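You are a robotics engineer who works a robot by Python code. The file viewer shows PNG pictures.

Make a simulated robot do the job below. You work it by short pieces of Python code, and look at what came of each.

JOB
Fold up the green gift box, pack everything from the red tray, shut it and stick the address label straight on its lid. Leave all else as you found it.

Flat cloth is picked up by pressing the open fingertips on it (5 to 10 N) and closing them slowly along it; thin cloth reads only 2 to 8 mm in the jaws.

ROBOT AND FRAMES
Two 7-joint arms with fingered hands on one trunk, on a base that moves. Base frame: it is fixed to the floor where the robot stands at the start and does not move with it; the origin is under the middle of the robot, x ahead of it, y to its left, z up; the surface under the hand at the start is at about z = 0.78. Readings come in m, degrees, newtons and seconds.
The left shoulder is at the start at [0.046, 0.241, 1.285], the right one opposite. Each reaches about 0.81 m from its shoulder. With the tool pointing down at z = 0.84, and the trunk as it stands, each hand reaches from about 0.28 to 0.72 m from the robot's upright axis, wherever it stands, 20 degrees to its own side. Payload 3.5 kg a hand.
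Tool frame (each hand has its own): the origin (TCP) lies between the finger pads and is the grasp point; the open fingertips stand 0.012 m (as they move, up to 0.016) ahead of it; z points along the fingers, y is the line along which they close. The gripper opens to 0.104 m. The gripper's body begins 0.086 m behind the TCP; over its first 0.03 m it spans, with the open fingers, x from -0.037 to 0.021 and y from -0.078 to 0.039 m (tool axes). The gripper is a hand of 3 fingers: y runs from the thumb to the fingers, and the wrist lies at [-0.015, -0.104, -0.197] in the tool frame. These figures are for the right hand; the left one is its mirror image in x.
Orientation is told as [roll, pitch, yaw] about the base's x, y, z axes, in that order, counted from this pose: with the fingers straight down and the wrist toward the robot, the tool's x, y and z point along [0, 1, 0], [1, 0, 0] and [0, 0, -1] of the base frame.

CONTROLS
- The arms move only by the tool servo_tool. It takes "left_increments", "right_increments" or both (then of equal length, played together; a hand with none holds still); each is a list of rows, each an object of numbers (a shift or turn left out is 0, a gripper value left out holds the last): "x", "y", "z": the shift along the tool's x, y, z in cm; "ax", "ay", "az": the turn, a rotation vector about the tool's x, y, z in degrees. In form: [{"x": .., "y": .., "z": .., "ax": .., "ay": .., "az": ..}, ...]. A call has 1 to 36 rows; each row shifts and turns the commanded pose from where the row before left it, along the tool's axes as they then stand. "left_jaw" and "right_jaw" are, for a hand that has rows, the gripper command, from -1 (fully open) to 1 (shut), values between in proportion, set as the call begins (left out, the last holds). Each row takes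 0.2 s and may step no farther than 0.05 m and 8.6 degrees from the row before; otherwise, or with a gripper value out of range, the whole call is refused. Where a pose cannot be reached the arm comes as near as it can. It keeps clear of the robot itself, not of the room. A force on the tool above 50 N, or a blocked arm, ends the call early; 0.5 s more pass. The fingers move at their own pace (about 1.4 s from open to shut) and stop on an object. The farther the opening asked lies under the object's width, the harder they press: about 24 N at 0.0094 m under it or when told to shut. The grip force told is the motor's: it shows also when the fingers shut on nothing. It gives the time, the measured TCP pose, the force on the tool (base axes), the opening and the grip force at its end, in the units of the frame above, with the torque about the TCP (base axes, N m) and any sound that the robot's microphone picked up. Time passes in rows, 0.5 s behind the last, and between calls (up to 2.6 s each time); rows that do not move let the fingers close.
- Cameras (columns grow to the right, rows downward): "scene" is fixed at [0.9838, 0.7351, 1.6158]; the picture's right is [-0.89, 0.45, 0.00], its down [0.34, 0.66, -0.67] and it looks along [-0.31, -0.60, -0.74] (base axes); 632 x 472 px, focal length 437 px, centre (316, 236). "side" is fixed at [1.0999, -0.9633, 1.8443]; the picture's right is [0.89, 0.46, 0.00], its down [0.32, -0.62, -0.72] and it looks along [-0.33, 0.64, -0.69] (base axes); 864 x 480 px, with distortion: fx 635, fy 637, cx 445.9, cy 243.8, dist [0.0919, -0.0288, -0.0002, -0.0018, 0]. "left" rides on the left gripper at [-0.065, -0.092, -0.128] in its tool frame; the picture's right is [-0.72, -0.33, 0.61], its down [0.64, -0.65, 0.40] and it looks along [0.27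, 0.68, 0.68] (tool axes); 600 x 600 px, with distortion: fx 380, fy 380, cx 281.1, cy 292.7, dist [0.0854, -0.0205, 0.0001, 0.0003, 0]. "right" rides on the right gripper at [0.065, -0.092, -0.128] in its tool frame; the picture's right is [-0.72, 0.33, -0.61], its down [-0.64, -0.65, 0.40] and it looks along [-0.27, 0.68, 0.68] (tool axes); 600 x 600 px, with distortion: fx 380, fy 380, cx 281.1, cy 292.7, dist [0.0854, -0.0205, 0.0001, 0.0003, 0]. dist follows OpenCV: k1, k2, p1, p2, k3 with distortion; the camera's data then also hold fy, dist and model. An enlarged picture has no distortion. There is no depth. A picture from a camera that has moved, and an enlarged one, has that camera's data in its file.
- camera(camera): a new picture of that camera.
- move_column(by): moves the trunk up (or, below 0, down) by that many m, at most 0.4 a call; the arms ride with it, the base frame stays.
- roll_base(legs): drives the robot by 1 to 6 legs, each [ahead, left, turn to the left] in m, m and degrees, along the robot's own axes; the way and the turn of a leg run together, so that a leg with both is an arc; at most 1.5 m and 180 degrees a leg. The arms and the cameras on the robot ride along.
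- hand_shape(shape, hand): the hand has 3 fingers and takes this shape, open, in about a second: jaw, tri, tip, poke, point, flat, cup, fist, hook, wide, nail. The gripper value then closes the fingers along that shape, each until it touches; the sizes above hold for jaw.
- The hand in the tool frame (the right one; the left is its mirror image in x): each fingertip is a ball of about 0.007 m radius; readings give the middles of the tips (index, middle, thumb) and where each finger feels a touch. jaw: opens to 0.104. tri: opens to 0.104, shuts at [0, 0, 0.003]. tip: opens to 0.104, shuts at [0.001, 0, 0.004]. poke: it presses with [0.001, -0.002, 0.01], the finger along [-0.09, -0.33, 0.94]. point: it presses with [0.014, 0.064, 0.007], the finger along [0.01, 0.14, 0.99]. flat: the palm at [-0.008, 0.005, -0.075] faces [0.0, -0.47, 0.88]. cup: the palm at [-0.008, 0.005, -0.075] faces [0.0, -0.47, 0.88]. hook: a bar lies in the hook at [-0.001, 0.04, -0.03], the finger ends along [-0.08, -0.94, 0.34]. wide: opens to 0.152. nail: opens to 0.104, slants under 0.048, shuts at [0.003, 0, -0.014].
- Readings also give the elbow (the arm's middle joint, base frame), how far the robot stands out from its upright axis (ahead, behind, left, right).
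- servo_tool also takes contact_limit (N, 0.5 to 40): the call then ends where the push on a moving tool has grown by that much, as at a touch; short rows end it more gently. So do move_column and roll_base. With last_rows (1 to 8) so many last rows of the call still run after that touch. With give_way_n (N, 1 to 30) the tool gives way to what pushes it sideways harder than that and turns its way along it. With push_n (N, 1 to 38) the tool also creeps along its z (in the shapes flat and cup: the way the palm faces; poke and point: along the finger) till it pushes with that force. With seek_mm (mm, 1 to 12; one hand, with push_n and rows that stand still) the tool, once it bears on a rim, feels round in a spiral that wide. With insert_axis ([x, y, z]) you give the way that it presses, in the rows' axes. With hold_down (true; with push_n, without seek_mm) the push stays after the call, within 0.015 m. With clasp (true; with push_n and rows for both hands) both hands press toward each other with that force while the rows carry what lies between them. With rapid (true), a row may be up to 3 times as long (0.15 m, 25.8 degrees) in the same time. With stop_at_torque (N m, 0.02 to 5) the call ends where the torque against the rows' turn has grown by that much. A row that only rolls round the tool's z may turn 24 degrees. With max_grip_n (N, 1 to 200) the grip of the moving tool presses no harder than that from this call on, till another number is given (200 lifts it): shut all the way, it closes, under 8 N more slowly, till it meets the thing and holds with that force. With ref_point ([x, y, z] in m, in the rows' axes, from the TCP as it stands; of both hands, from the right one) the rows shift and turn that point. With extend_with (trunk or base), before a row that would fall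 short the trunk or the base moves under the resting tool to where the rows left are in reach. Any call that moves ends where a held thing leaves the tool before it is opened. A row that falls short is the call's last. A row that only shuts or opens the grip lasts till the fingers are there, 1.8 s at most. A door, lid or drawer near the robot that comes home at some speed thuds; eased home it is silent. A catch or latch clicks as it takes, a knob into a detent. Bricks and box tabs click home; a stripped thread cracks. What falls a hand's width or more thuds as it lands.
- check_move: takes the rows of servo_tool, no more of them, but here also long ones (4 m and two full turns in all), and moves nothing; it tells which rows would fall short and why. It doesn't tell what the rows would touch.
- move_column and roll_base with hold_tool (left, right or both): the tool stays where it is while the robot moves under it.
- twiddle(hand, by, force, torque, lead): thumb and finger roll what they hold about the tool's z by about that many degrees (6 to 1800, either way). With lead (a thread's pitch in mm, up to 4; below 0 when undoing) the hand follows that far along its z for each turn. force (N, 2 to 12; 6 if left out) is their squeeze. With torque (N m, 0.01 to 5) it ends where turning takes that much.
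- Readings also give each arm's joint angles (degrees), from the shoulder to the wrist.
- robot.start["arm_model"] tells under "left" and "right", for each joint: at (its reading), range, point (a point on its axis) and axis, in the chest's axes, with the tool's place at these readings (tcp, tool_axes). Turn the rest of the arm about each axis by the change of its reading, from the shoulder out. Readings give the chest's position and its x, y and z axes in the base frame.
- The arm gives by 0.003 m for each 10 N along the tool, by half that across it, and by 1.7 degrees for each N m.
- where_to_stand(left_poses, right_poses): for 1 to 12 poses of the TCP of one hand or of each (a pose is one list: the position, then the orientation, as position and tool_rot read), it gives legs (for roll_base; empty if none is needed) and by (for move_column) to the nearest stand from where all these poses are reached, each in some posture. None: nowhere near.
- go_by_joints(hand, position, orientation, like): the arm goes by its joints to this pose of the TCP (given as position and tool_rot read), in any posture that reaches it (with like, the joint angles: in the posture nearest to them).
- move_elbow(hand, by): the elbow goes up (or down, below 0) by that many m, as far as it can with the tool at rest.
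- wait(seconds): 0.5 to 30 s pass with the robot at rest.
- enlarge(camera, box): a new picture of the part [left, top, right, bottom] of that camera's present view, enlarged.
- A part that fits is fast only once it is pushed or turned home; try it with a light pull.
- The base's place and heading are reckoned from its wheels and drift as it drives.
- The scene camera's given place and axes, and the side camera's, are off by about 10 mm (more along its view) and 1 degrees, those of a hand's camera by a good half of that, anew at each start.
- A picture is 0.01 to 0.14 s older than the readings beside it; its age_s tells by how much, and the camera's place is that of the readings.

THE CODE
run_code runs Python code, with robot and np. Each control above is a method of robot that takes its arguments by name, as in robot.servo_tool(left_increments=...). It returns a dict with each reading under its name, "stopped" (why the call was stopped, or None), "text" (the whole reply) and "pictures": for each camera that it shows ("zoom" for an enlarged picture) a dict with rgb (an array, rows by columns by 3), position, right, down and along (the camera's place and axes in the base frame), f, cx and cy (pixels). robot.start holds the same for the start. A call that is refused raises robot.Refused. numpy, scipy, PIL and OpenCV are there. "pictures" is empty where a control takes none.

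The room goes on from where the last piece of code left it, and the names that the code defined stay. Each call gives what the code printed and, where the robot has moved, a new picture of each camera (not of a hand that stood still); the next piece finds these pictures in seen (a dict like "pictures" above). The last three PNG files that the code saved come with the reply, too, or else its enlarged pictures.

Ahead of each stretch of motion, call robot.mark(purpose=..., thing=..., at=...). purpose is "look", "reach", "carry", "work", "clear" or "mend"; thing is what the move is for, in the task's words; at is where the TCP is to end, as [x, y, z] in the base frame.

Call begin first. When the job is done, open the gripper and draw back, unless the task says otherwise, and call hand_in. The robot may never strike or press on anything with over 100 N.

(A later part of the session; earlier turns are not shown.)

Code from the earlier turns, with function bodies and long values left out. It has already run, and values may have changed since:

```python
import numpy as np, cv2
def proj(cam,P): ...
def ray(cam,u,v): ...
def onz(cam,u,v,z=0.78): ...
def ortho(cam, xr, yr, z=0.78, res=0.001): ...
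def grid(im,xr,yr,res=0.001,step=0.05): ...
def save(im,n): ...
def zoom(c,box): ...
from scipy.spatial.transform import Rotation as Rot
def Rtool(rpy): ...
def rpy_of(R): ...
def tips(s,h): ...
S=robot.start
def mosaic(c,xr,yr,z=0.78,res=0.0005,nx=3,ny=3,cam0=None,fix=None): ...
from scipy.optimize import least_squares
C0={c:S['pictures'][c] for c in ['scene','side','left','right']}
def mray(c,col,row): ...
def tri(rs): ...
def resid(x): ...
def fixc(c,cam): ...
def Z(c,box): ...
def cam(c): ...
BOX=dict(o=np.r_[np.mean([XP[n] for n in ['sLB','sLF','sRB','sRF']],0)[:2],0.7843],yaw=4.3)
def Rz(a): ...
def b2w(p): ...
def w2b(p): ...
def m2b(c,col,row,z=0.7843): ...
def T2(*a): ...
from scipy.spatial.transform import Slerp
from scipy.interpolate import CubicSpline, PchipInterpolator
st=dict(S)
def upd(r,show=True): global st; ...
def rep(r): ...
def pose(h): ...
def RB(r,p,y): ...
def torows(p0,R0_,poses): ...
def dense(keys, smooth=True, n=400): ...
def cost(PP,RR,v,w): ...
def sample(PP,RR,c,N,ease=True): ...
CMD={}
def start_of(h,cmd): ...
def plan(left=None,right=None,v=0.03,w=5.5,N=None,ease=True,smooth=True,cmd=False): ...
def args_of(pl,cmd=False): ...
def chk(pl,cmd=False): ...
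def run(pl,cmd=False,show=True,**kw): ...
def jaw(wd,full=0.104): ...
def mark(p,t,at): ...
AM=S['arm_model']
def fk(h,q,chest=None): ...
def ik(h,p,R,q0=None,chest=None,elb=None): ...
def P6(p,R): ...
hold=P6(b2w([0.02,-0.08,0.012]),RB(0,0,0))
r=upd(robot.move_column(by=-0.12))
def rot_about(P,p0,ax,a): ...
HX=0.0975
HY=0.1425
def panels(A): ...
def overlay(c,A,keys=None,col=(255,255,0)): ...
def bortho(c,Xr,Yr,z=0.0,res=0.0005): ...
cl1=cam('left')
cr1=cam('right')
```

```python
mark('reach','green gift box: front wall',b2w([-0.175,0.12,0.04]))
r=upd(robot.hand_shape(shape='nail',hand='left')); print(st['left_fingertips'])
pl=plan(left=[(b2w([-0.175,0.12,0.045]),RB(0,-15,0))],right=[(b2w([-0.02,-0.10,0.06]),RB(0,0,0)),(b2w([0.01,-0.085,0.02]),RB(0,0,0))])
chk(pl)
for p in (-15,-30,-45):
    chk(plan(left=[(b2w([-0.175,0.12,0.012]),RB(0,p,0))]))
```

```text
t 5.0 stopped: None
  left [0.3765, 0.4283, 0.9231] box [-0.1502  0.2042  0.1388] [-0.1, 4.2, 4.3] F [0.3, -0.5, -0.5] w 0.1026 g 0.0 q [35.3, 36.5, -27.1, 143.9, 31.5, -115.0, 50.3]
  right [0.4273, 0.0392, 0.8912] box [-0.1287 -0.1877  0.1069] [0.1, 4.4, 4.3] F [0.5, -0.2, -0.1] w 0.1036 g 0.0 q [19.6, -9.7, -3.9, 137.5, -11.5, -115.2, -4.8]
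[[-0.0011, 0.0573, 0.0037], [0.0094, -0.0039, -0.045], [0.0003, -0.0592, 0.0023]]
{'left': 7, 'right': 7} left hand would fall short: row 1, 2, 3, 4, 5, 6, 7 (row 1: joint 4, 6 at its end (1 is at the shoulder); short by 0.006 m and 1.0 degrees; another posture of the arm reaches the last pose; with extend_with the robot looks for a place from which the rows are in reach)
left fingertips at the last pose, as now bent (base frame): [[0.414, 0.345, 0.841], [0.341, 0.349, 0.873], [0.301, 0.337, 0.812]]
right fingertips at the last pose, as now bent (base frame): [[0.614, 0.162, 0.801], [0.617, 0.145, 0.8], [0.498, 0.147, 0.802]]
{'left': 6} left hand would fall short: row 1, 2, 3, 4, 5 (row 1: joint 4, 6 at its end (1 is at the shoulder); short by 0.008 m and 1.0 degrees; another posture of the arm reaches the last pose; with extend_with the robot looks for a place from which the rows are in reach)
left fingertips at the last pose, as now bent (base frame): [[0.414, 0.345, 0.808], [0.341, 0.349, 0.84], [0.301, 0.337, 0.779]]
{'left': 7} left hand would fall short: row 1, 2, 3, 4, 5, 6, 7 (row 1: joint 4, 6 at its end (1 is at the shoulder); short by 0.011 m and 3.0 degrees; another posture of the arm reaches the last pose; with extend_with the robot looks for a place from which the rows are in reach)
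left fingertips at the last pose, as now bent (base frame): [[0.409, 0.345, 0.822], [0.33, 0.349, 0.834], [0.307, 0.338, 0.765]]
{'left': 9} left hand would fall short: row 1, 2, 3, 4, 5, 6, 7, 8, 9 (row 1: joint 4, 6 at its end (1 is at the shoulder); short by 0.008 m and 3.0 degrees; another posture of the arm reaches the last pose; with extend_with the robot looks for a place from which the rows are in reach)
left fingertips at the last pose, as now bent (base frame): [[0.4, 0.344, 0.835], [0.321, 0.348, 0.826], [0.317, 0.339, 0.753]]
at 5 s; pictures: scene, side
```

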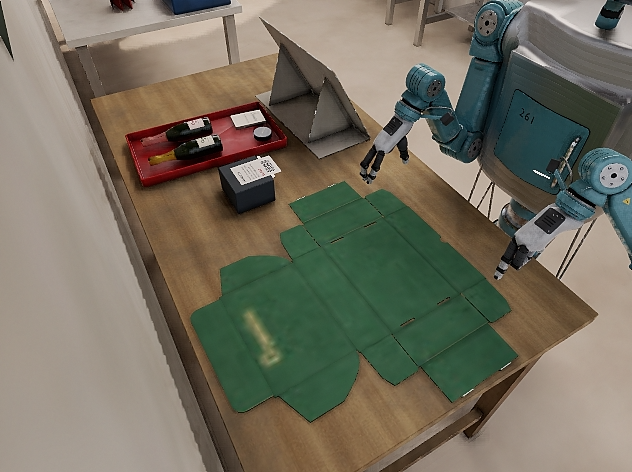

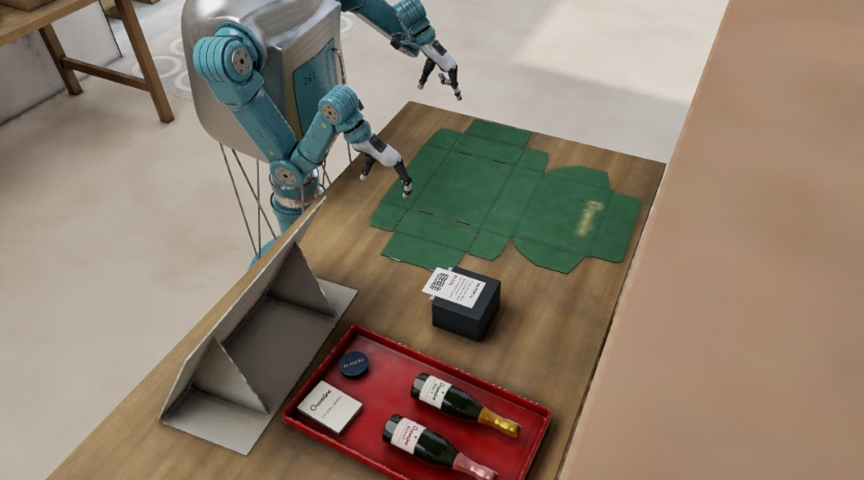

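```python
def chest_now(): return (np.array(st['chest position']),np.array(st['chest axes']).T)
def swivels(h,p,R,chest=None,verbose=True,q0=None):
    lo,hi=np.array(AM[h]['range']).T
    a,A,pts=fk(h,st[h+'_joint angles'],chest); sh=pts[1]
    wr=p+R@(A.T@(pts[5]-a)); u=wr-sh; d=np.linalg.norm(u); u/=d
    e1=np.array([0,0,-1.])-u*(-u[2]); e1/=np.linalg.norm(e1); e2=np.cross(u,e1)*(1 if h=='left' else -1)
    out=[]; q=q0 if q0 is not None else st[h+'_joint angles']
    for sw in range(0,121,15):
        tgt=sh+u*d/2+0.2*(np.cos(np.radians(sw))*e1+np.sin(np.radians(sw))*e2)
        def f(q):
            a,A,pts=fk(h,q,chest); e=pts[3]-sh
            ang=np.degrees(np.arctan2(e@e2,e@e1))
            return np.r_[(a-p)*1000,Rot.from_matrix(A@R.T).as_rotvec(degrees=True)*3,(ang-sw)*0.3]
        s=least_squares(f,np.clip(q,lo+.1,hi-.1),bounds=(lo,hi)); q=s.x
        err=np.linalg.norm(s.fun); el=fk(h,q,chest)[2][3]
        out.append((sw,err,q.copy(),el))
        if verbose: print('  sw',sw,'err %.1f'%err,q.round(0),'elbow',el.round(2))
    if verbose: print('  d %.3f'%d,'wrist',wr.round(3))
    return out
swivels('left',*pose('left'))
for P,o in [([-0.175,0.12,0.01],(0,-15,0)),([-0.175,0.12,0.01],(0,-30,0)),([-0.15,0.12,0.06],(0,-10,0)),([-0.06,0.12,0.075],(0,0,0))]:
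    print(P,o); swivels('left',b2w(P),RB(*o))
```

```text
sw 0 err 12.3 [  32.   34.  -23.  144.   29. -115.   46.] elbow [0.16 0.61 0.94]
  sw 15 err 8.0 [  33.   35.  -24.  144.   30. -115.   47.] elbow [0.17 0.61 0.94]
  sw 30 err 3.7 [  34.   35.  -26.  144.   30. -115.   49.] elbow [0.17 0.62 0.95]
  sw 45 err 0.0 [  36.   38.  -28.  144.   32. -114.   52.] elbow [0.17 0.63 0.96]
  sw 60 err 0.0 [  47.   49.  -42.  144.   40. -105.   64.] elbow [0.18 0.67 1.01]
  sw 75 err 0.0 [ 65.  58. -63. 144.  45. -95.  75.] elbow [0.19 0.7  1.07]
  sw 90 err 0.0 [ 92.  61. -92. 144.  49. -84.  85.] elbow [0.2  0.7  1.14]
  sw 105 err 0.0 [ 118.   57. -120.  144.   50.  -73.   95.] elbow [0.21 0.69 1.21]
  sw 120 err 0.0 [ 135.   48. -140.  144.   49.  -62.  105.] elbow [0.22 0.67 1.27]
  d 0.236 wrist [0.286 0.437 1.127]
[-0.175, 0.12, 0.01] (0, -15, 0)
  sw 0 err 0.0 [ -9.  13. -34. 135. -30. -70.  35.] elbow [-0.02  0.49  0.87]
  sw 15 err 0.0 [  0.  23. -44. 135. -29. -77.  48.] elbow [0.02 0.54 0.88]
  sw 30 err 0.0 [ 12.  32. -56. 135. -26. -84.  61.] elbow [0.07 0.58 0.9 ]
  sw 45 err 0.0 [ 26.  38. -71. 135. -22. -90.  74.] elbow [0.12 0.61 0.92]
  sw 60 err 0.0 [ 43.  40. -89. 135. -17. -95.  88.] elbow [0.18 0.62 0.96]
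  sw 75 err 0.0 [  60.   38. -107.  135.  -11.  -98.  102.] elbow [0.23 0.62 1.  ]
  sw 90 err 0.0 [  75.   33. -122.  135.   -4. -100.  116.] elbow [0.28 0.6  1.04]
  sw 105 err 0.0 [  87.   24. -135.  135.    3. -100.  130.] elbow [0.32 0.57 1.09]
  sw 120 err 0.0 [  97.   14. -145.  135.   10.  -99.  145.] elbow [0.34 0.52 1.13]
  d 0.274 wrist [0.205 0.346 0.958]
[-0.175, 0.12, 0.01] (0, -30, 0)
  sw 0 err 0.0 [-13.  21. -41. 131. -52. -55.  57.] elbow [-0.04  0.52  0.89]
  sw 15 err 0.0 [ -3.  30. -52. 131. -52. -66.  67.] elbow [0.   0.57 0.89]
  sw 30 err 0.0 [ 11.  37. -67. 131. -49. -77.  77.] elbow [0.06 0.6  0.91]
  sw 45 err 0.0 [ 27.  40. -84. 131. -45. -88.  86.] elbow [0.12 0.62 0.93]
  sw 60 err 0.0 [  44.   39. -103.  131.  -40.  -97.   97.] elbow [0.18 0.62 0.95]
  sw 75 err 0.0 [  60.   34. -119.  131.  -32. -106.  108.] elbow [0.24 0.61 0.99]
  sw 90 err 0.0 [  72.   27. -132.  131.  -23. -112.  121.] elbow [0.28 0.58 1.02]
  sw 105 err 1.3 [  80.   20. -141.  131.  -14. -115.  132.] elbow [0.31 0.55 1.05]
  sw 120 err 4.9 [  85.   14. -146.  131.   -7. -115.  141.] elbow [0.33 0.52 1.07]
  d 0.294 wrist [0.168 0.343 0.913]
[-0.15, 0.12, 0.06] (0, -10, 0)
  sw 0 err 0.0 [  2.   4. -30. 139. -22. -88.  22.] elbow [0.04 0.45 0.86]
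  sw 15 err 0.0 [  9.  16. -38. 139. -17. -93.  36.] elbow [0.07 0.51 0.87]
  sw 30 err 0.0 [ 19.  26. -48. 139. -12. -96.  50.] elbow [0.11 0.56 0.89]
  sw 45 err 0.0 [ 32.  34. -60. 139.  -6. -99.  64.] elbow [0.16 0.6  0.92]
  sw 60 err 0.0 [ 47.  39. -76. 139.   0. -99.  79.] elbow [0.2  0.62 0.97]
  sw 75 err 0.0 [ 65.  40. -94. 139.   6. -99.  94.] elbow [0.24 0.63 1.02]
  sw 90 err 0.0 [  82.   37. -111.  139.   12.  -96.  108.] elbow [0.28 0.62 1.08]
  sw 105 err 0.0 [  96.   31. -125.  139.   17.  -93.  122.] elbow [0.31 0.6  1.13]
  sw 120 err 0.0 [ 108.   22. -137.  139.   22.  -88.  136.] elbow [0.33 0.56 1.19]
  d 0.257 wrist [0.245 0.349 1.02 ]
[-0.06, 0.12, 0.075] (0, 0, 0)
  sw 0 err 0.0 [ 24.  -5. -19. 119. -12. -99.  14.] elbow [0.16 0.41 0.88]
  sw 15 err 0.0 [  29.    6.  -27.  119.   -2. -101.   27.] elbow [0.17 0.47 0.89]
  sw 30 err 0.0 [  35.   17.  -37.  119.    7. -100.   41.] elbow [0.2  0.53 0.91]
  sw 45 err 0.0 [ 44.  26. -48. 119.  16. -98.  54.] elbow [0.22 0.57 0.95]
  sw 60 err 0.0 [ 56.  33. -63. 119.  24. -93.  67.] elbow [0.24 0.6  0.99]
  sw 75 err 0.0 [ 71.  37. -80. 119.  31. -87.  78.] elbow [0.27 0.62 1.05]
  sw 90 err 0.0 [ 87.  38. -98. 119.  36. -80.  90.] elbow [0.29 0.62 1.1 ]
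  sw 105 err 0.0 [ 101.   34. -115.  119.   40.  -71.  101.] elbow [0.31 0.61 1.16]
  sw 120 err 0.0 [ 114.   28. -129.  119.   43.  -62.  111.] elbow [0.32 0.58 1.22]
  d 0.343 wrist [0.367 0.358 1.057]
at 5 s; pictures: none, as the robot has not moved
```

```python
pl=plan(left=[(b2w([-0.15,0.175,0.09]),RB(0,3,0)),(b2w([-0.172,0.12,0.032]),RB(0,-15,0))],right=[(b2w([-0.03,-0.11,0.06]),RB(0,0,0)),(b2w([0.01,-0.085,0.02]),RB(0,0,0))],N=9)
r=chk(pl)
if 'short' not in r['text']:
    mark('reach','green gift box: front wall',b2w([-0.172,0.12,0.032]))
    run(pl,left_jaw=jaw(0.03),right_jaw=jaw(0.004)); print(st['left_fingertips'],st['right_fingertips'])
    T=tips(st,'left')
    def zat(c,P,w):
        c0=fixc(c,C0[c]) if c in('scene','side') else cam(c)
        m=proj(c0,P); H,W=c0['rgb'].shape[:2]; hh=w*H/W
        m=np.clip(m,[w,hh],[W-w,H-hh])
        return Z(c,[m[0]-w,m[1]-hh,m[0]+w,m[1]+hh])
    save(zat('scene',T[2],52)['rgb'],'a.png'); save(zat('side',T[2],72)['rgb'],'b.png'); save(zat('left',T[2],100)['rgb'],'c.png')
```

```text
{'left': 9, 'right': 9} every row is in reach
left fingertips at the last pose, as now bent (base frame): [[0.417, 0.345, 0.828], [0.344, 0.35, 0.86], [0.304, 0.338, 0.799]]
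right fingertips at the last pose, as now bent (base frame): [[0.614, 0.162, 0.801], [0.617, 0.146, 0.8], [0.498, 0.148, 0.802]]
t 7.2 stopped: None
  left [0.3591, 0.3436, 0.8174] box [-0.1739  0.121   0.0331] [0.1, -14.8, 4.5] F [0.3, 0.2, 0.7] w 0.0305 g 0.1 q [20.3, 34.6, -62.1, 139.1, -22.2, -91.5, 64.9]
  right [0.5553, 0.1519, 0.8044] box [ 0.0074 -0.0849  0.0201] [-0.2, 0.2, 4.5] F [-0.5, 0.8, -0.7] w 0.0452 g 0.0 q [38.5, 7.8, -36.1, 95.6, 1.8, -84.9, 36.4]
   left joints allow a turn about the tool's z of [330.0, -60.0]
   right joints allow a turn about the tool's z of [100.0, -120.0]
[[-0.0021, 0.0217, -0.0136], [0.009, -0.0034, -0.0471], [-0.0019, -0.0229, -0.0146]] [[0.0058, 0.0273, 0.0046], [-0.011, 0.0291, 0.0036], [0.0002, -0.0319, 0.0025]]
at 8 s; pictures: scene, right, left, side, a.png, b.png, c.png
```

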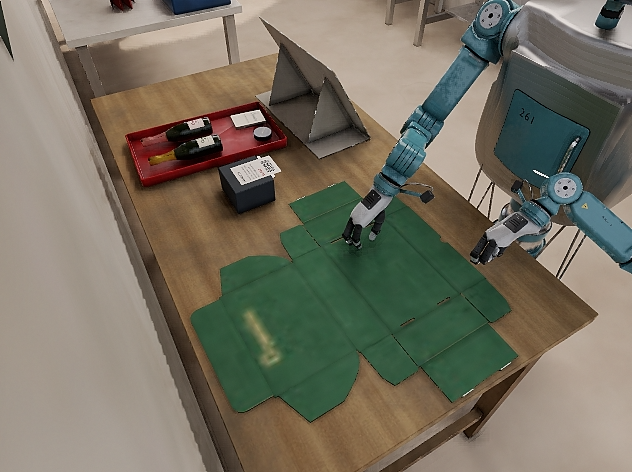

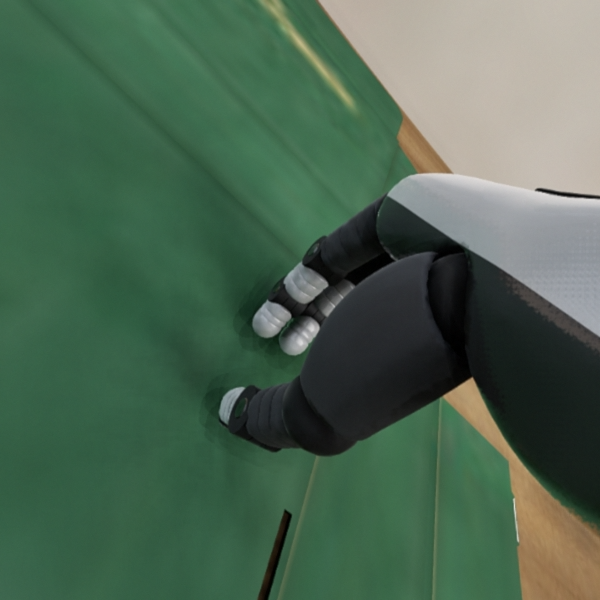

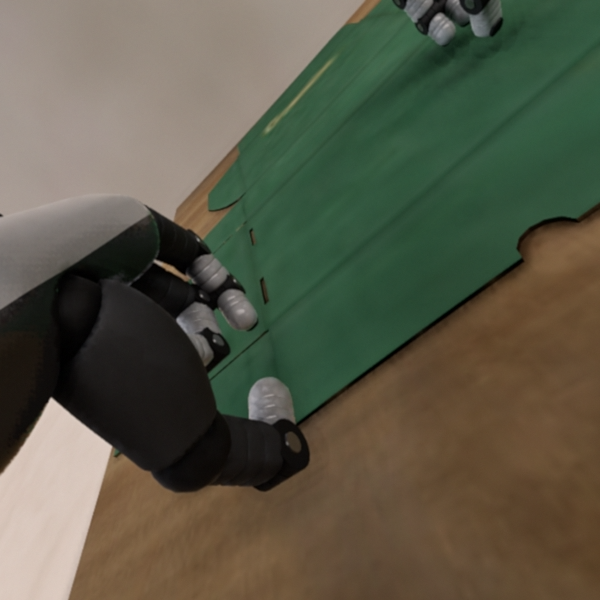

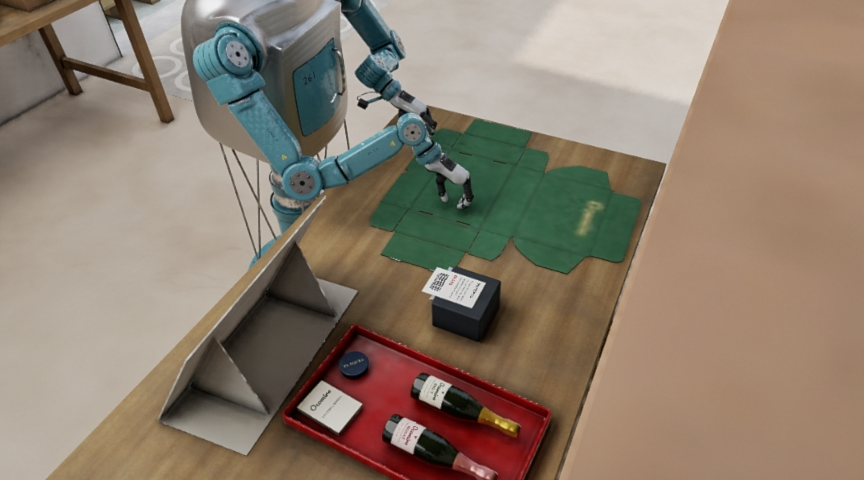

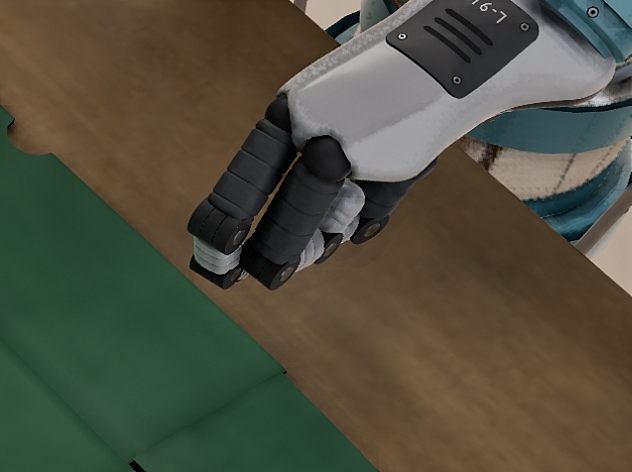

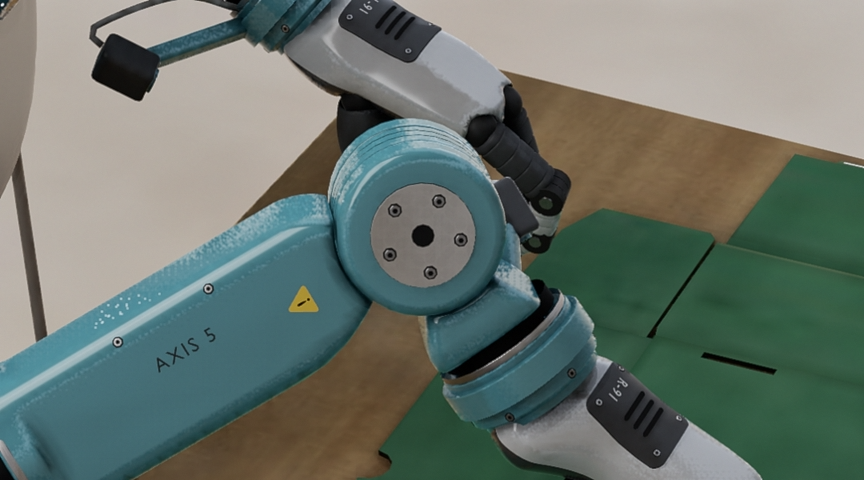

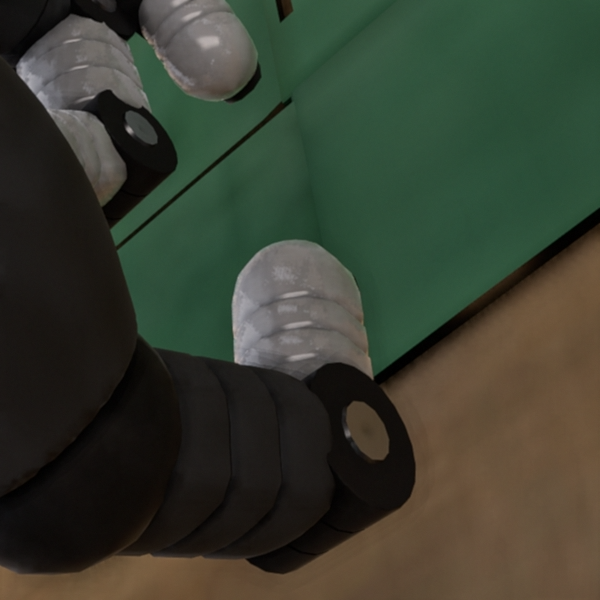

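```python
r=robot.camera(camera='left'); print({k:v for k,v in r.items() if k not in('pictures','text')})
cl=fixc('left',r['pictures']['left']); p,R=pose('left')
def intool(c,u,v,x,p,R):
    o=R.T@(c['position']-p); d=R.T@ray(c,u,v); return (o+d*(x-o[0])/d[0]).round(4)
print('disc',intool(cl,293,441,-0.011,p,R),'tip',intool(cl,269,398,-0.002,p,R),'idx',intool(cl,243,316,-0.002,p,R))
print(proj(cl,tips(st,'left')))
for u,v in [(330,401),(400,348),(450,311),(520,258),(590,210)]: print(w2b(onz(cl,u,v,0.7843)).round(4))
z=Z('left',[440,190,600,350]); save(z['rgb'],'a.png')
save(overlay(z,{}),'b.png')
z=Z('right',[0,0,600,600]); 
cr=cam('right'); print(proj(cr,tips(st,'left')))
```

```text
{'stopped': None, 'taken': ''}
disc [-0.011  -0.047  -0.0263] tip [-0.002  -0.0229 -0.0164] idx [-0.002   0.023  -0.0137]
[[244.00183804 317.95847597]
 [178.07978006 352.02709816]
 [271.81542437 399.30378854]]
[-0.1796  0.1165  0.    ]
[-0.179  0.075  0.   ]
[-0.1788  0.0489  0.    ]
[-0.1776  0.016   0.    ]
[-0.1783 -0.0111  0.    ]
[[-145106.79651696   -4520.66040512]
 [    769.4553087      298.40639102]
 [  -7470.10345636    1278.70888362]]
at 8 s; pictures: a.png, b.png
```

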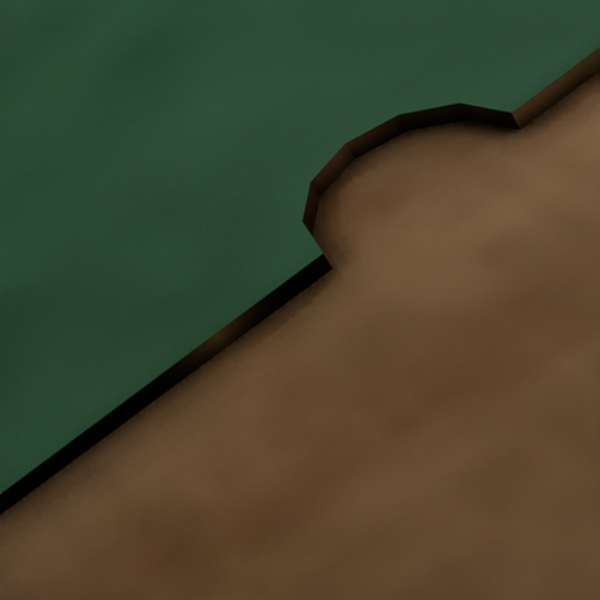

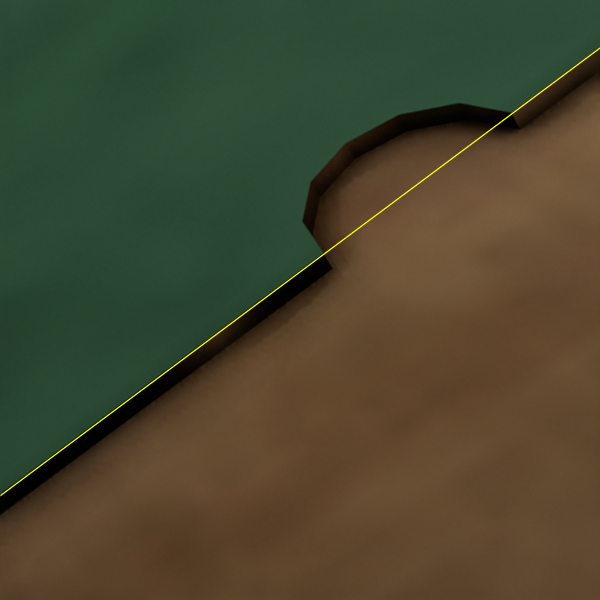

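```python
def at_tip(h,i,Pb,R,off=None):
    t=np.array(st[h+'_fingertips'][i] if off is None else off); return (b2w(Pb)-R@t,R)
def tipb(h): return w2b(tips(st,h)).round(4)
Rl=RB(0,-10,0)
tgt=at_tip('left',2,[-0.191,0.12,0.011],Rl)
mark('reach','green gift box: front wall',tgt[0])
run(plan(left=[tgt],right=[(b2w([0.01,-0.085,0.014]),RB(0,0,0))],N=3)); print(tipb('left'),tipb('right'))
mark('work','green gift box: hold the floor down',b2w([0.01,-0.085,0.011]))
r=upd(robot.servo_tool(right_increments=[{}]*3,push_n=10,hold_down=True)); print(r['text']); print(tipb('right'))
mark('reach','green gift box: front wall',tgt[0]-[0,0,0.005])
r=upd(robot.servo_tool(left_increments=[{}]*3,push_n=3)); print(r['text']); print(tipb('left'))
save(zat('left',tips(st,'left')[2],100)['rgb'],'c.png')
```

```text
t 9.5 stopped: None
  left [0.3692, 0.3428, 0.7852] box [-0.1639  0.1194  0.0009] [-0.1, -9.9, 4.2] F [-0.1, 0.4, -0.2] w 0.0306 g 0.0 q [21.2, 34.0, -60.2, 132.7, -15.7, -87.4, 65.4]
  right [0.5607, 0.1528, 0.798] box [ 0.0129 -0.0844  0.0137] [0.2, 0.1, 4.1] F [0.4, -0.1, 0.2] w 0.0048 g 0.1 q [41.0, 10.9, -40.7, 94.3, 4.8, -83.1, 41.3]
   left joints allow a turn about the tool's z of [310.0, -60.0]
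   right joints allow a turn about the tool's z of [100.0, -120.0]
[[-0.1448  0.1173  0.018 ]
 [-0.1753  0.1285  0.0467]
 [-0.1889  0.1176  0.0113]] [[ 0.0221 -0.0779  0.0094]
 [ 0.0217 -0.0951  0.0096]
 [ 0.0034 -0.0845  0.01  ]]
t 10.4 stopped: None
  left [0.3672, 0.3439, 0.7845] box [-0.1658  0.1207  0.0002] [-0.1, -10.0, 4.2] F [-0.1, -0.2, 0.3] w 0.0306 g 0.0 q [21.0, 34.1, -60.3, 132.7, -15.9, -87.3, 65.5]
  right [0.559, 0.1546, 0.7957] box [ 0.0113 -0.0825  0.0114] [0.4, -0.3, 4.2] F [-1.8, -1.0, 11.4] w 0.0046 g 0.1 q [40.7, 10.8, -40.6, 93.7, 4.6, -82.1, 41.4]
   left_mean force [0.17, 0.2, 0.15]
   right_mean force [-1.14, -0.7, 6.28]
   right_still pressing with 10
   right_touch [None, None, [0.0029, -0.0141, 0.0122]]
   right joints allow a turn about the tool's z of [100.0, -120.0]
t: 10.4
left_position: [0.3672, 0.3439, 0.7845]
left_tool_rot: [-0.1, -10.0, 4.2]
left_contact_force: [-0.1, -0.2, 0.3]
left_mean force: [0.17, 0.2, 0.15]
left_wrist_torque: [0.02, -0.03, -0.02]
left_grip_width: 0.0306
left_gripper_force: 0.0
left_shape: nail
left_fingertips: [[-0.0021, 0.0217, -0.0136], [0.009, -0.0034, -0.0471], [-0.0019, -0.0229, -0.0146]]
left_joint angles: [21.0, 34.1, -60.3, 132.7, -15.9, -87.3, 65.5]
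left_elbow: [0.1094, 0.5942, 0.9074]
right_position: [0.559, 0.1546, 0.7957]
right_tool_rot: [0.4, -0.3, 4.2]
right_contact_force: [-1.8, -1.0, 11.4]
right_mean force: [-1.14, -0.7, 6.28]
right_still pressing with: 10
right_wrist_torque: [-0.02, 0.2, 0.0]
right_grip_width: 0.0046
right_gripper_force: 0.1
right_shape: jaw
right_fingertips: [[0.0065, 0.0092, 0.0043], [-0.0107, 0.0089, 0.004], [-0.0009, -0.0115, 0.0026]]
right_touch: [-, -, [0.0029, -0.0141, 0.0122]]
right_joint angles: [40.7, 10.8, -40.6, 93.7, 4.6, -82.1, 41.4]
right_elbow: [0.2658, -0.0611, 0.9216]
right joints allow a turn about the tool's z of: [100.0, -120.0]
trunk travel left (down, up): [-0.261, 0.493]
robot x, y, heading: [-0.0076, 0.1978, 4.4]
stands out: [0.612, 0.24, 0.46, 0.348]
chest position: [0.0502, 0.2004, 1.1658]
chest axes: [[0.9843, 0.0748, -0.1601], [-0.0758, 0.9971, -0.0001], [0.1596, 0.0122, 0.9871]]
[[ 0.0205 -0.0759  0.0072]
 [ 0.0202 -0.0932  0.0074]
 [-0.0002 -0.0833  0.0087]]
t 11.3 stopped: None
  left [0.369, 0.3433, 0.7811] box [-0.164   0.12   -0.0032] [-0.1, -9.9, 4.3] F [0.5, -0.5, -0.9] w 0.0306 g 0.2 q [20.9, 34.1, -60.3, 132.0, -16.0, -86.7, 65.6]
  right [0.5587, 0.1542, 0.7958] box [ 0.011  -0.0828  0.0115] [0.4, -0.2, 4.2] F [-2.4, -2.1, 10.1] w 0.0036 g 0.1 q [40.7, 10.9, -40.6, 93.9, 4.7, -82.3, 41.3]
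   left_mean force [0.71, -0.03, -0.14]
   right_mean force [-2.93, -1.11, 11.18]
   right_still pressing with 10
   right_touch [None, None, [0.0029, -0.0136, 0.0123]]
   left joints allow a turn about the tool's z of [310.0, -60.0]
t: 11.3
left_position: [0.369, 0.3433, 0.7811]
left_tool_rot: [-0.1, -9.9, 4.3]
left_contact_force: [0.5, -0.5, -0.9]
left_mean force: [0.71, -0.03, -0.14]
left_wrist_torque: [0.03, -0.01, -0.02]
left_grip_width: 0.0306
left_gripper_force: 0.2
left_shape: nail
left_fingertips: [[-0.0021, 0.0217, -0.0136], [0.009, -0.0034, -0.0471], [-0.0019, -0.0229, -0.0146]]
left_joint angles: [20.9, 34.1, -60.3, 132.0, -16.0, -86.7, 65.6]
left_elbow: [0.1094, 0.5942, 0.9074]
right_position: [0.5587, 0.1542, 0.7958]
right_tool_rot: [0.4, -0.2, 4.2]
right_contact_force: [-2.4, -2.1, 10.1]
right_mean force: [-2.93, -1.11, 11.18]
right_still pressing with: 10
right_wrist_torque: [-0.01, 0.17, 0.0]
right_grip_width: 0.0036
right_gripper_force: 0.1
right_shape: jaw
right_fingertips: [[0.0065, 0.0092, 0.0043], [-0.0107, 0.0089, 0.004], [-0.0003, -0.0102, 0.0028]]
right_touch: [-, -, [0.0029, -0.0136, 0.0123]]
right_joint angles: [40.7, 10.9, -40.6, 93.9, 4.7, -82.3, 41.3]
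right_elbow: [0.266, -0.0617, 0.9203]
left joints allow a turn about the tool's z of: [310.0, -60.0]
trunk travel left (down, up): [-0.261, 0.493]
robot x, y, heading: [-0.0075, 0.1978, 4.4]
stands out: [0.611, 0.24, 0.46, 0.348]
chest position: [0.0505, 0.2004, 1.1657]
chest axes: [[0.9842, 0.0748, -0.1604], [-0.0758, 0.9971, 0.0], [0.16, 0.0122, 0.987]]
[[-0.145   0.1179  0.0139]
 [-0.1755  0.129   0.0426]
 [-0.1891  0.1181  0.0072]]
at 11 s; pictures: scene, right, left, side, c.png
```

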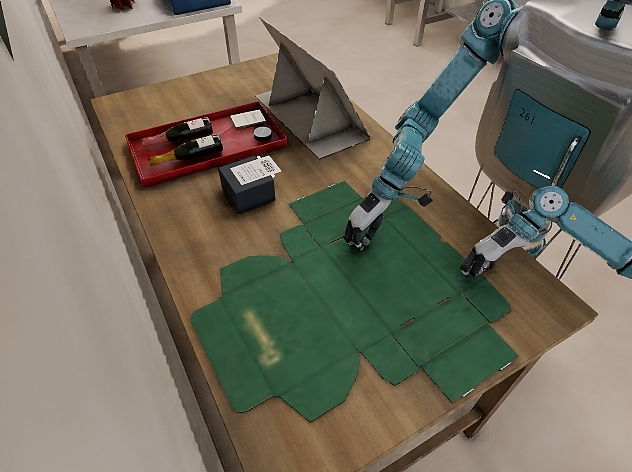

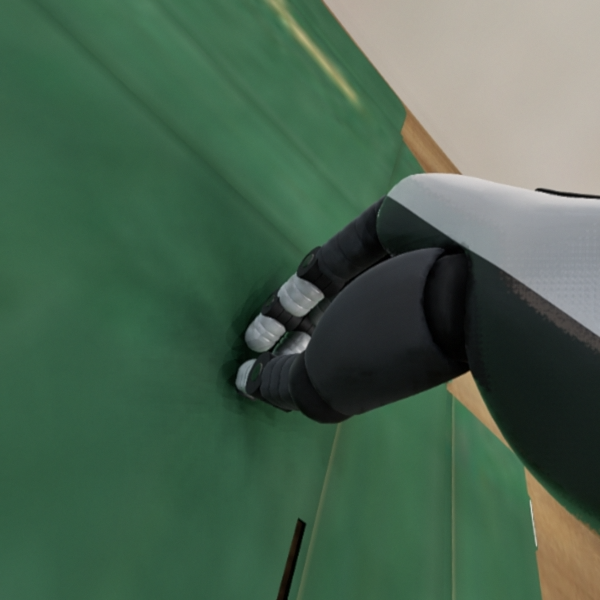

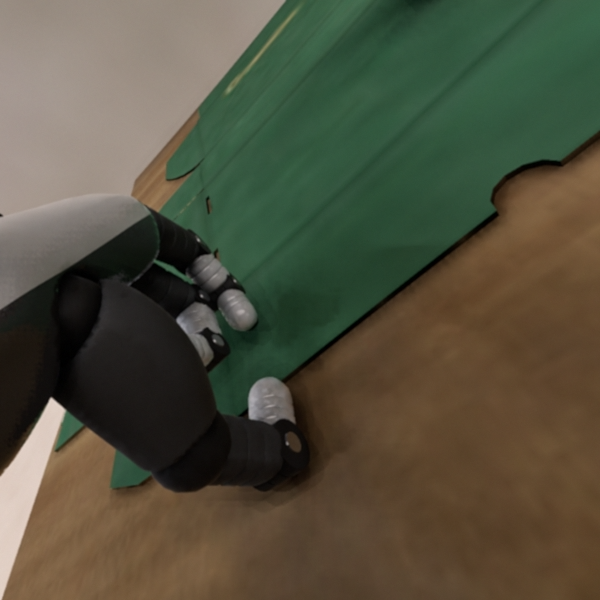

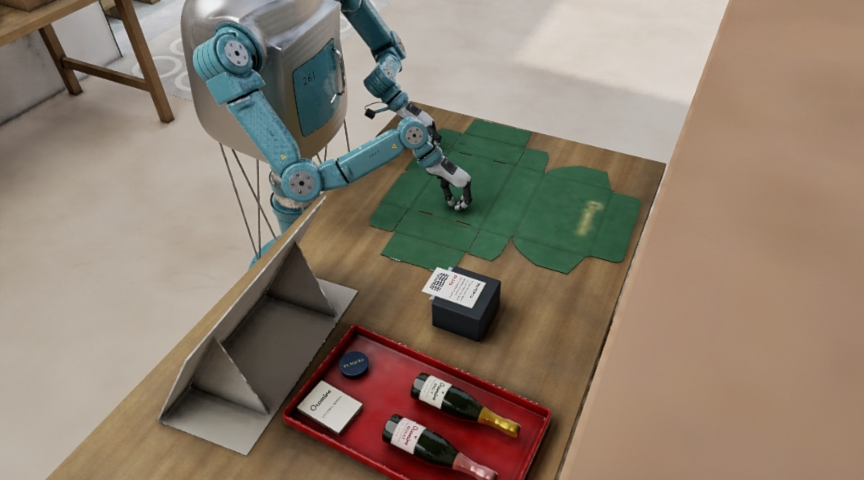

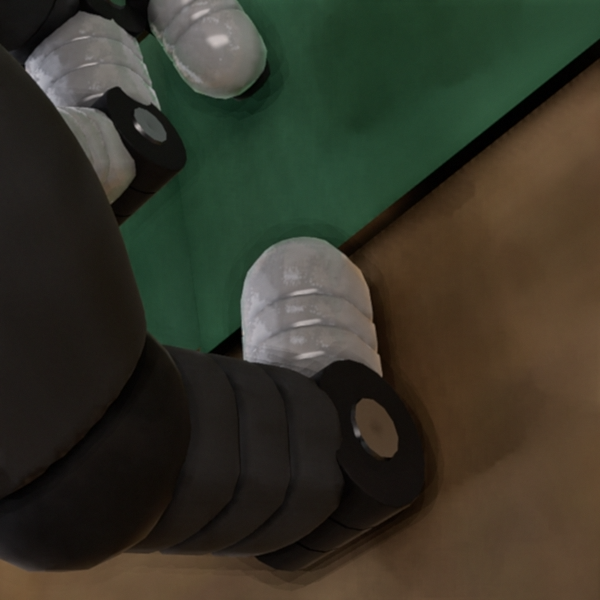

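```python
mark('work','green gift box: front wall',pose('left')[0]+[0.01,0,-0.002])
r=upd(robot.servo_tool(left_increments=[{}]*4,push_n=3)); print(tipb('left'))
def wrow(h,db):
    d=pose(h)[1].T@(Rz(BOX['yaw'])@np.array(db,float))*100; return dict(x=float(d[0]),y=float(d[1]),z=float(d[2]))
r=upd(robot.servo_tool(left_increments=[wrow('left',[0.002,0,0])]*6,push_n=3,contact_limit=8)); print(tipb('left'))
save(zat('left',tips(st,'left')[2],100)['rgb'],'c.png')
```

```text
t 12.4 stopped: None
  left [0.3708, 0.3431, 0.779] box [-0.1622  0.1196 -0.0053] [-0.2, -9.9, 4.2] F [-0.6, -0.9, 1.6] w 0.0306 g 0.1 q [20.7, 34.0, -60.4, 131.3, -16.2, -85.9, 65.9]
  right [0.5587, 0.1541, 0.7955] box [ 0.011  -0.0829  0.0112] [0.4, -0.3, 4.2] F [-3.0, -1.4, 9.3] w 0.0057 g 0.1 q [40.6, 10.9, -40.6, 93.8, 4.6, -82.2, 41.3]
   left_mean force [-0.07, -0.28, 0.39]
   left_touch [None, None, [0.0032, -0.0247, -0.0072]]
   right_mean force [-2.49, -1.4, 9.12]
   right_still pressing with 10
   right_touch [[0.0103, 0.0101, 0.0123], None, [0.0025, -0.0147, 0.0114]]
   left joints allow a turn about the tool's z of [310.0, -60.0]
[[-0.1432  0.1175  0.0118]
 [-0.1737  0.1288  0.0405]
 [-0.1873  0.1178  0.0052]]
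t 14.1 stopped: None
  left [0.3802, 0.3435, 0.777] box [-0.1528  0.1193 -0.0073] [-0.1, -9.8, 4.2] F [-4.4, 0.3, 1.5] w 0.0312 g 0.0 q [21.9, 33.5, -59.4, 129.9, -14.5, -85.3, 65.1]
  right [0.5598, 0.1528, 0.7947] box [ 0.012  -0.0843  0.0104] [0.5, -0.5, 4.1] F [1.9, -0.9, 8.6] w 0.0048 g 0.0 q [40.5, 11.0, -40.6, 93.8, 4.4, -81.7, 41.5]
   left_touch [None, None, [0.0014, -0.0214, -0.0061]]
   right_still pressing with 10
   right_touch [[0.0101, 0.0106, 0.0128], None, [0.0054, -0.0112, 0.0124]]
   left joints allow a turn about the tool's z of [310.0, -60.0]
[[-0.1338  0.1172  0.0098]
 [-0.1642  0.1284  0.0385]
 [-0.1789  0.1178  0.0035]]
at 14 s; pictures: scene, left, side, c.png
```

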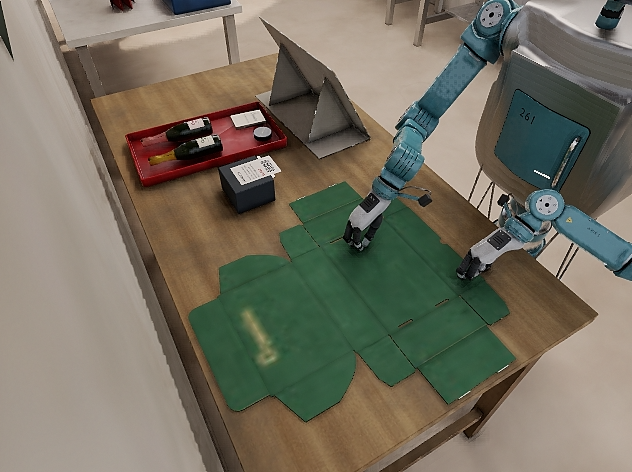

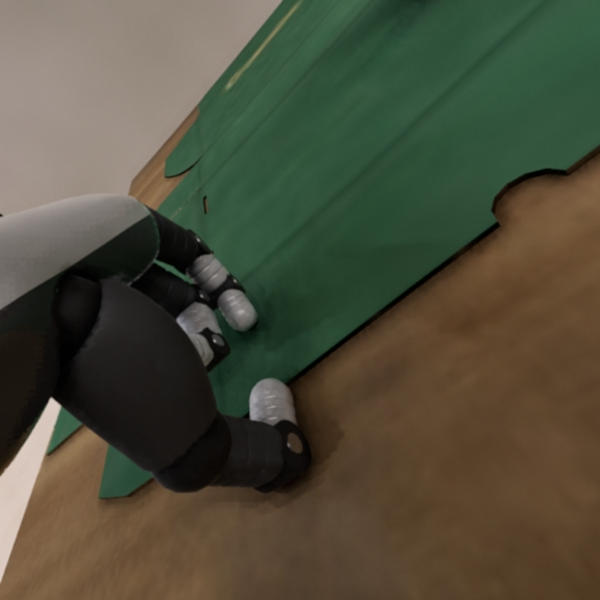

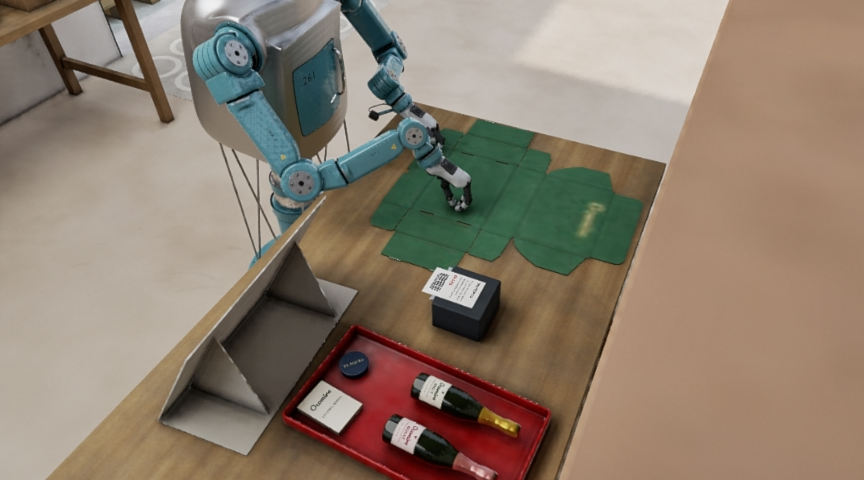

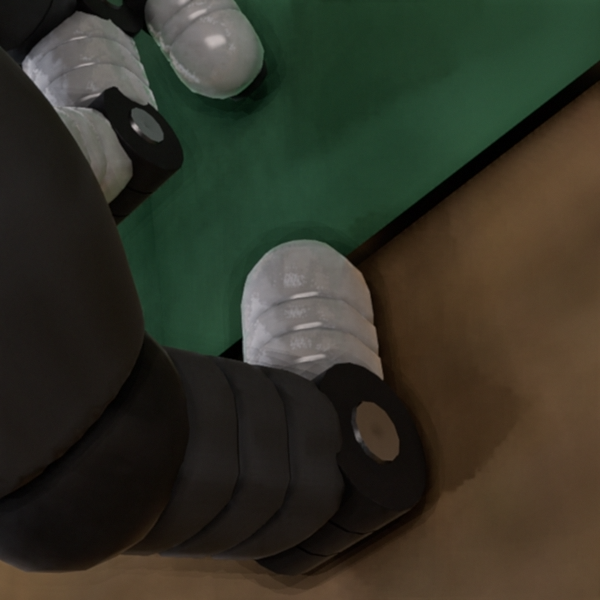

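```python
cl=cam('left')
for u,v in [(330,352),(400,299),(450,260),(497,224),(590,152)]: print(w2b(onz(cl,u,v,0.7843)).round(4))
th=np.radians([0,1.5,3.5,6,9,12,16,20,24,28]); rr=0.081-np.array([0,.5,1,1.4,1.8,2.1,2.4,2.6,2.8,3.0])/1000
path=np.stack([-rr*np.cos(th),0*th,rr*np.sin(th)],1)
mark('work','green gift box: front wall',pose('left')[0]+Rz(4.3)@(path[-1]-path[0]))
r=upd(robot.servo_tool(left_increments=[wrow('left',d) for d in np.diff(path,axis=0)])); print(tipb('left'))
save(zat('left',tips(st,'left')[2],100)['rgb'],'c.png')
```

```text
[-0.1756  0.0884  0.    ]
[-0.1763  0.0565  0.    ]
[-0.1762  0.0363  0.    ]
[-0.1763  0.0192  0.    ]
[-0.176  -0.0102  0.    ]
t 16.4 stopped: None
  left [0.3932, 0.3446, 0.815] box [-0.1398  0.1194  0.0307] [-0.1, -10.0, 4.2] F [-0.1, 0.8, -0.2] w 0.0302 g 0.0 q [25.6, 31.9, -56.3, 133.6, -9.9, -91.2, 61.2]
  right [0.5618, 0.154, 0.7937] box [ 0.014  -0.0833  0.0094] [0.5, -0.7, 4.1] F [2.1, -1.2, 8.7] w 0.0029 g 2.3 q [40.5, 10.9, -40.6, 93.7, 4.2, -81.5, 41.6]
   right_still pressing with 10
   right_touch [[0.0098, 0.0069, 0.011], None, [0.0041, -0.006, 0.0089]]
   left joints allow a turn about the tool's z of [310.0, -60.0]
[[-0.1208  0.1173  0.0479]
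 [-0.1513  0.1285  0.0765]
 [-0.1645  0.1172  0.0417]]
at 16 s; pictures: scene, left, side, c.png
```

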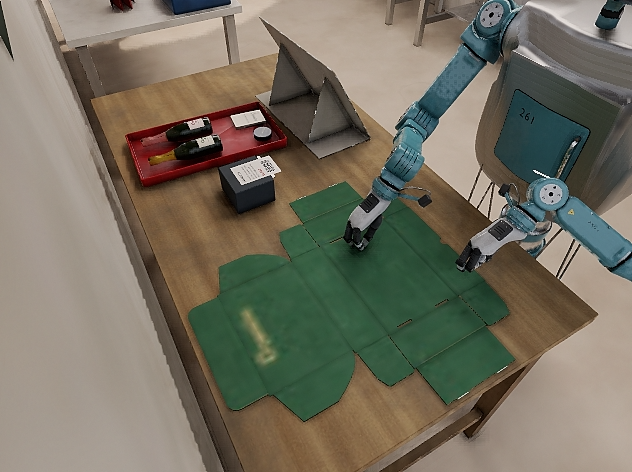

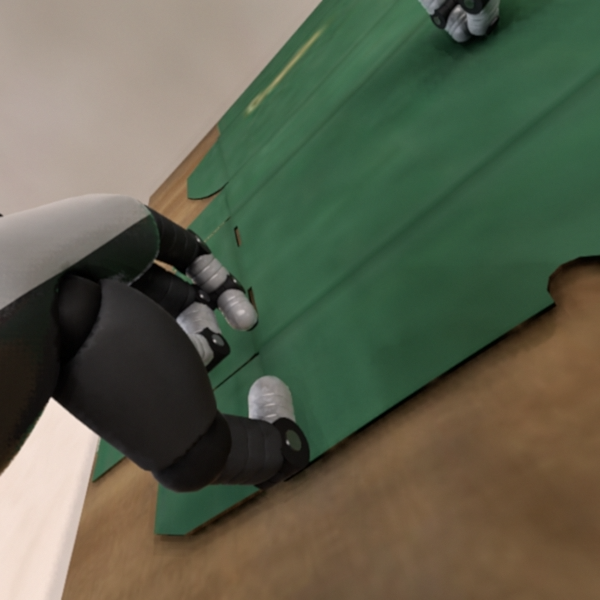

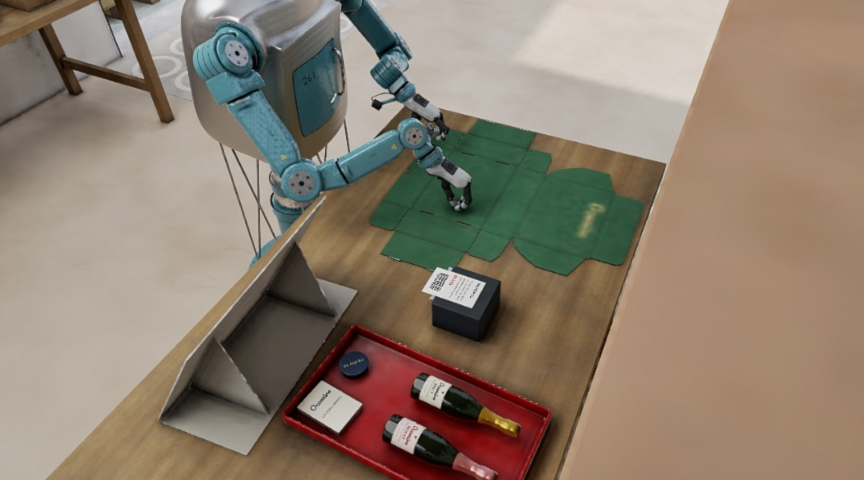

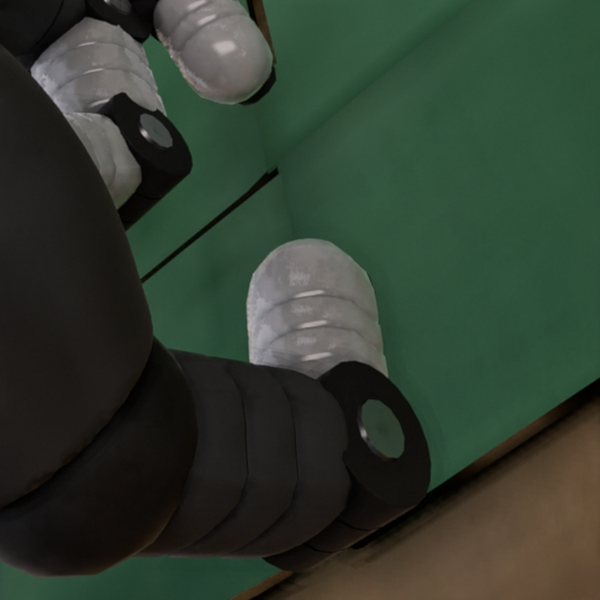

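```python
cl=cam('left'); cr=cam('right')
zs=Z('scene',[330,170,540,410]); zd=Z('side',[350,100,560,280])
save(overlay(zs,{}),'a.png'); save(overlay(zd,{}),'b.png')
save(cv2.resize(np.hstack([overlay(cl,{}),overlay(cr,{})]),None,fx=1.4,fy=1.4),'c.png')
```

```text
at 16 s; pictures: a.png, b.png, c.png
```

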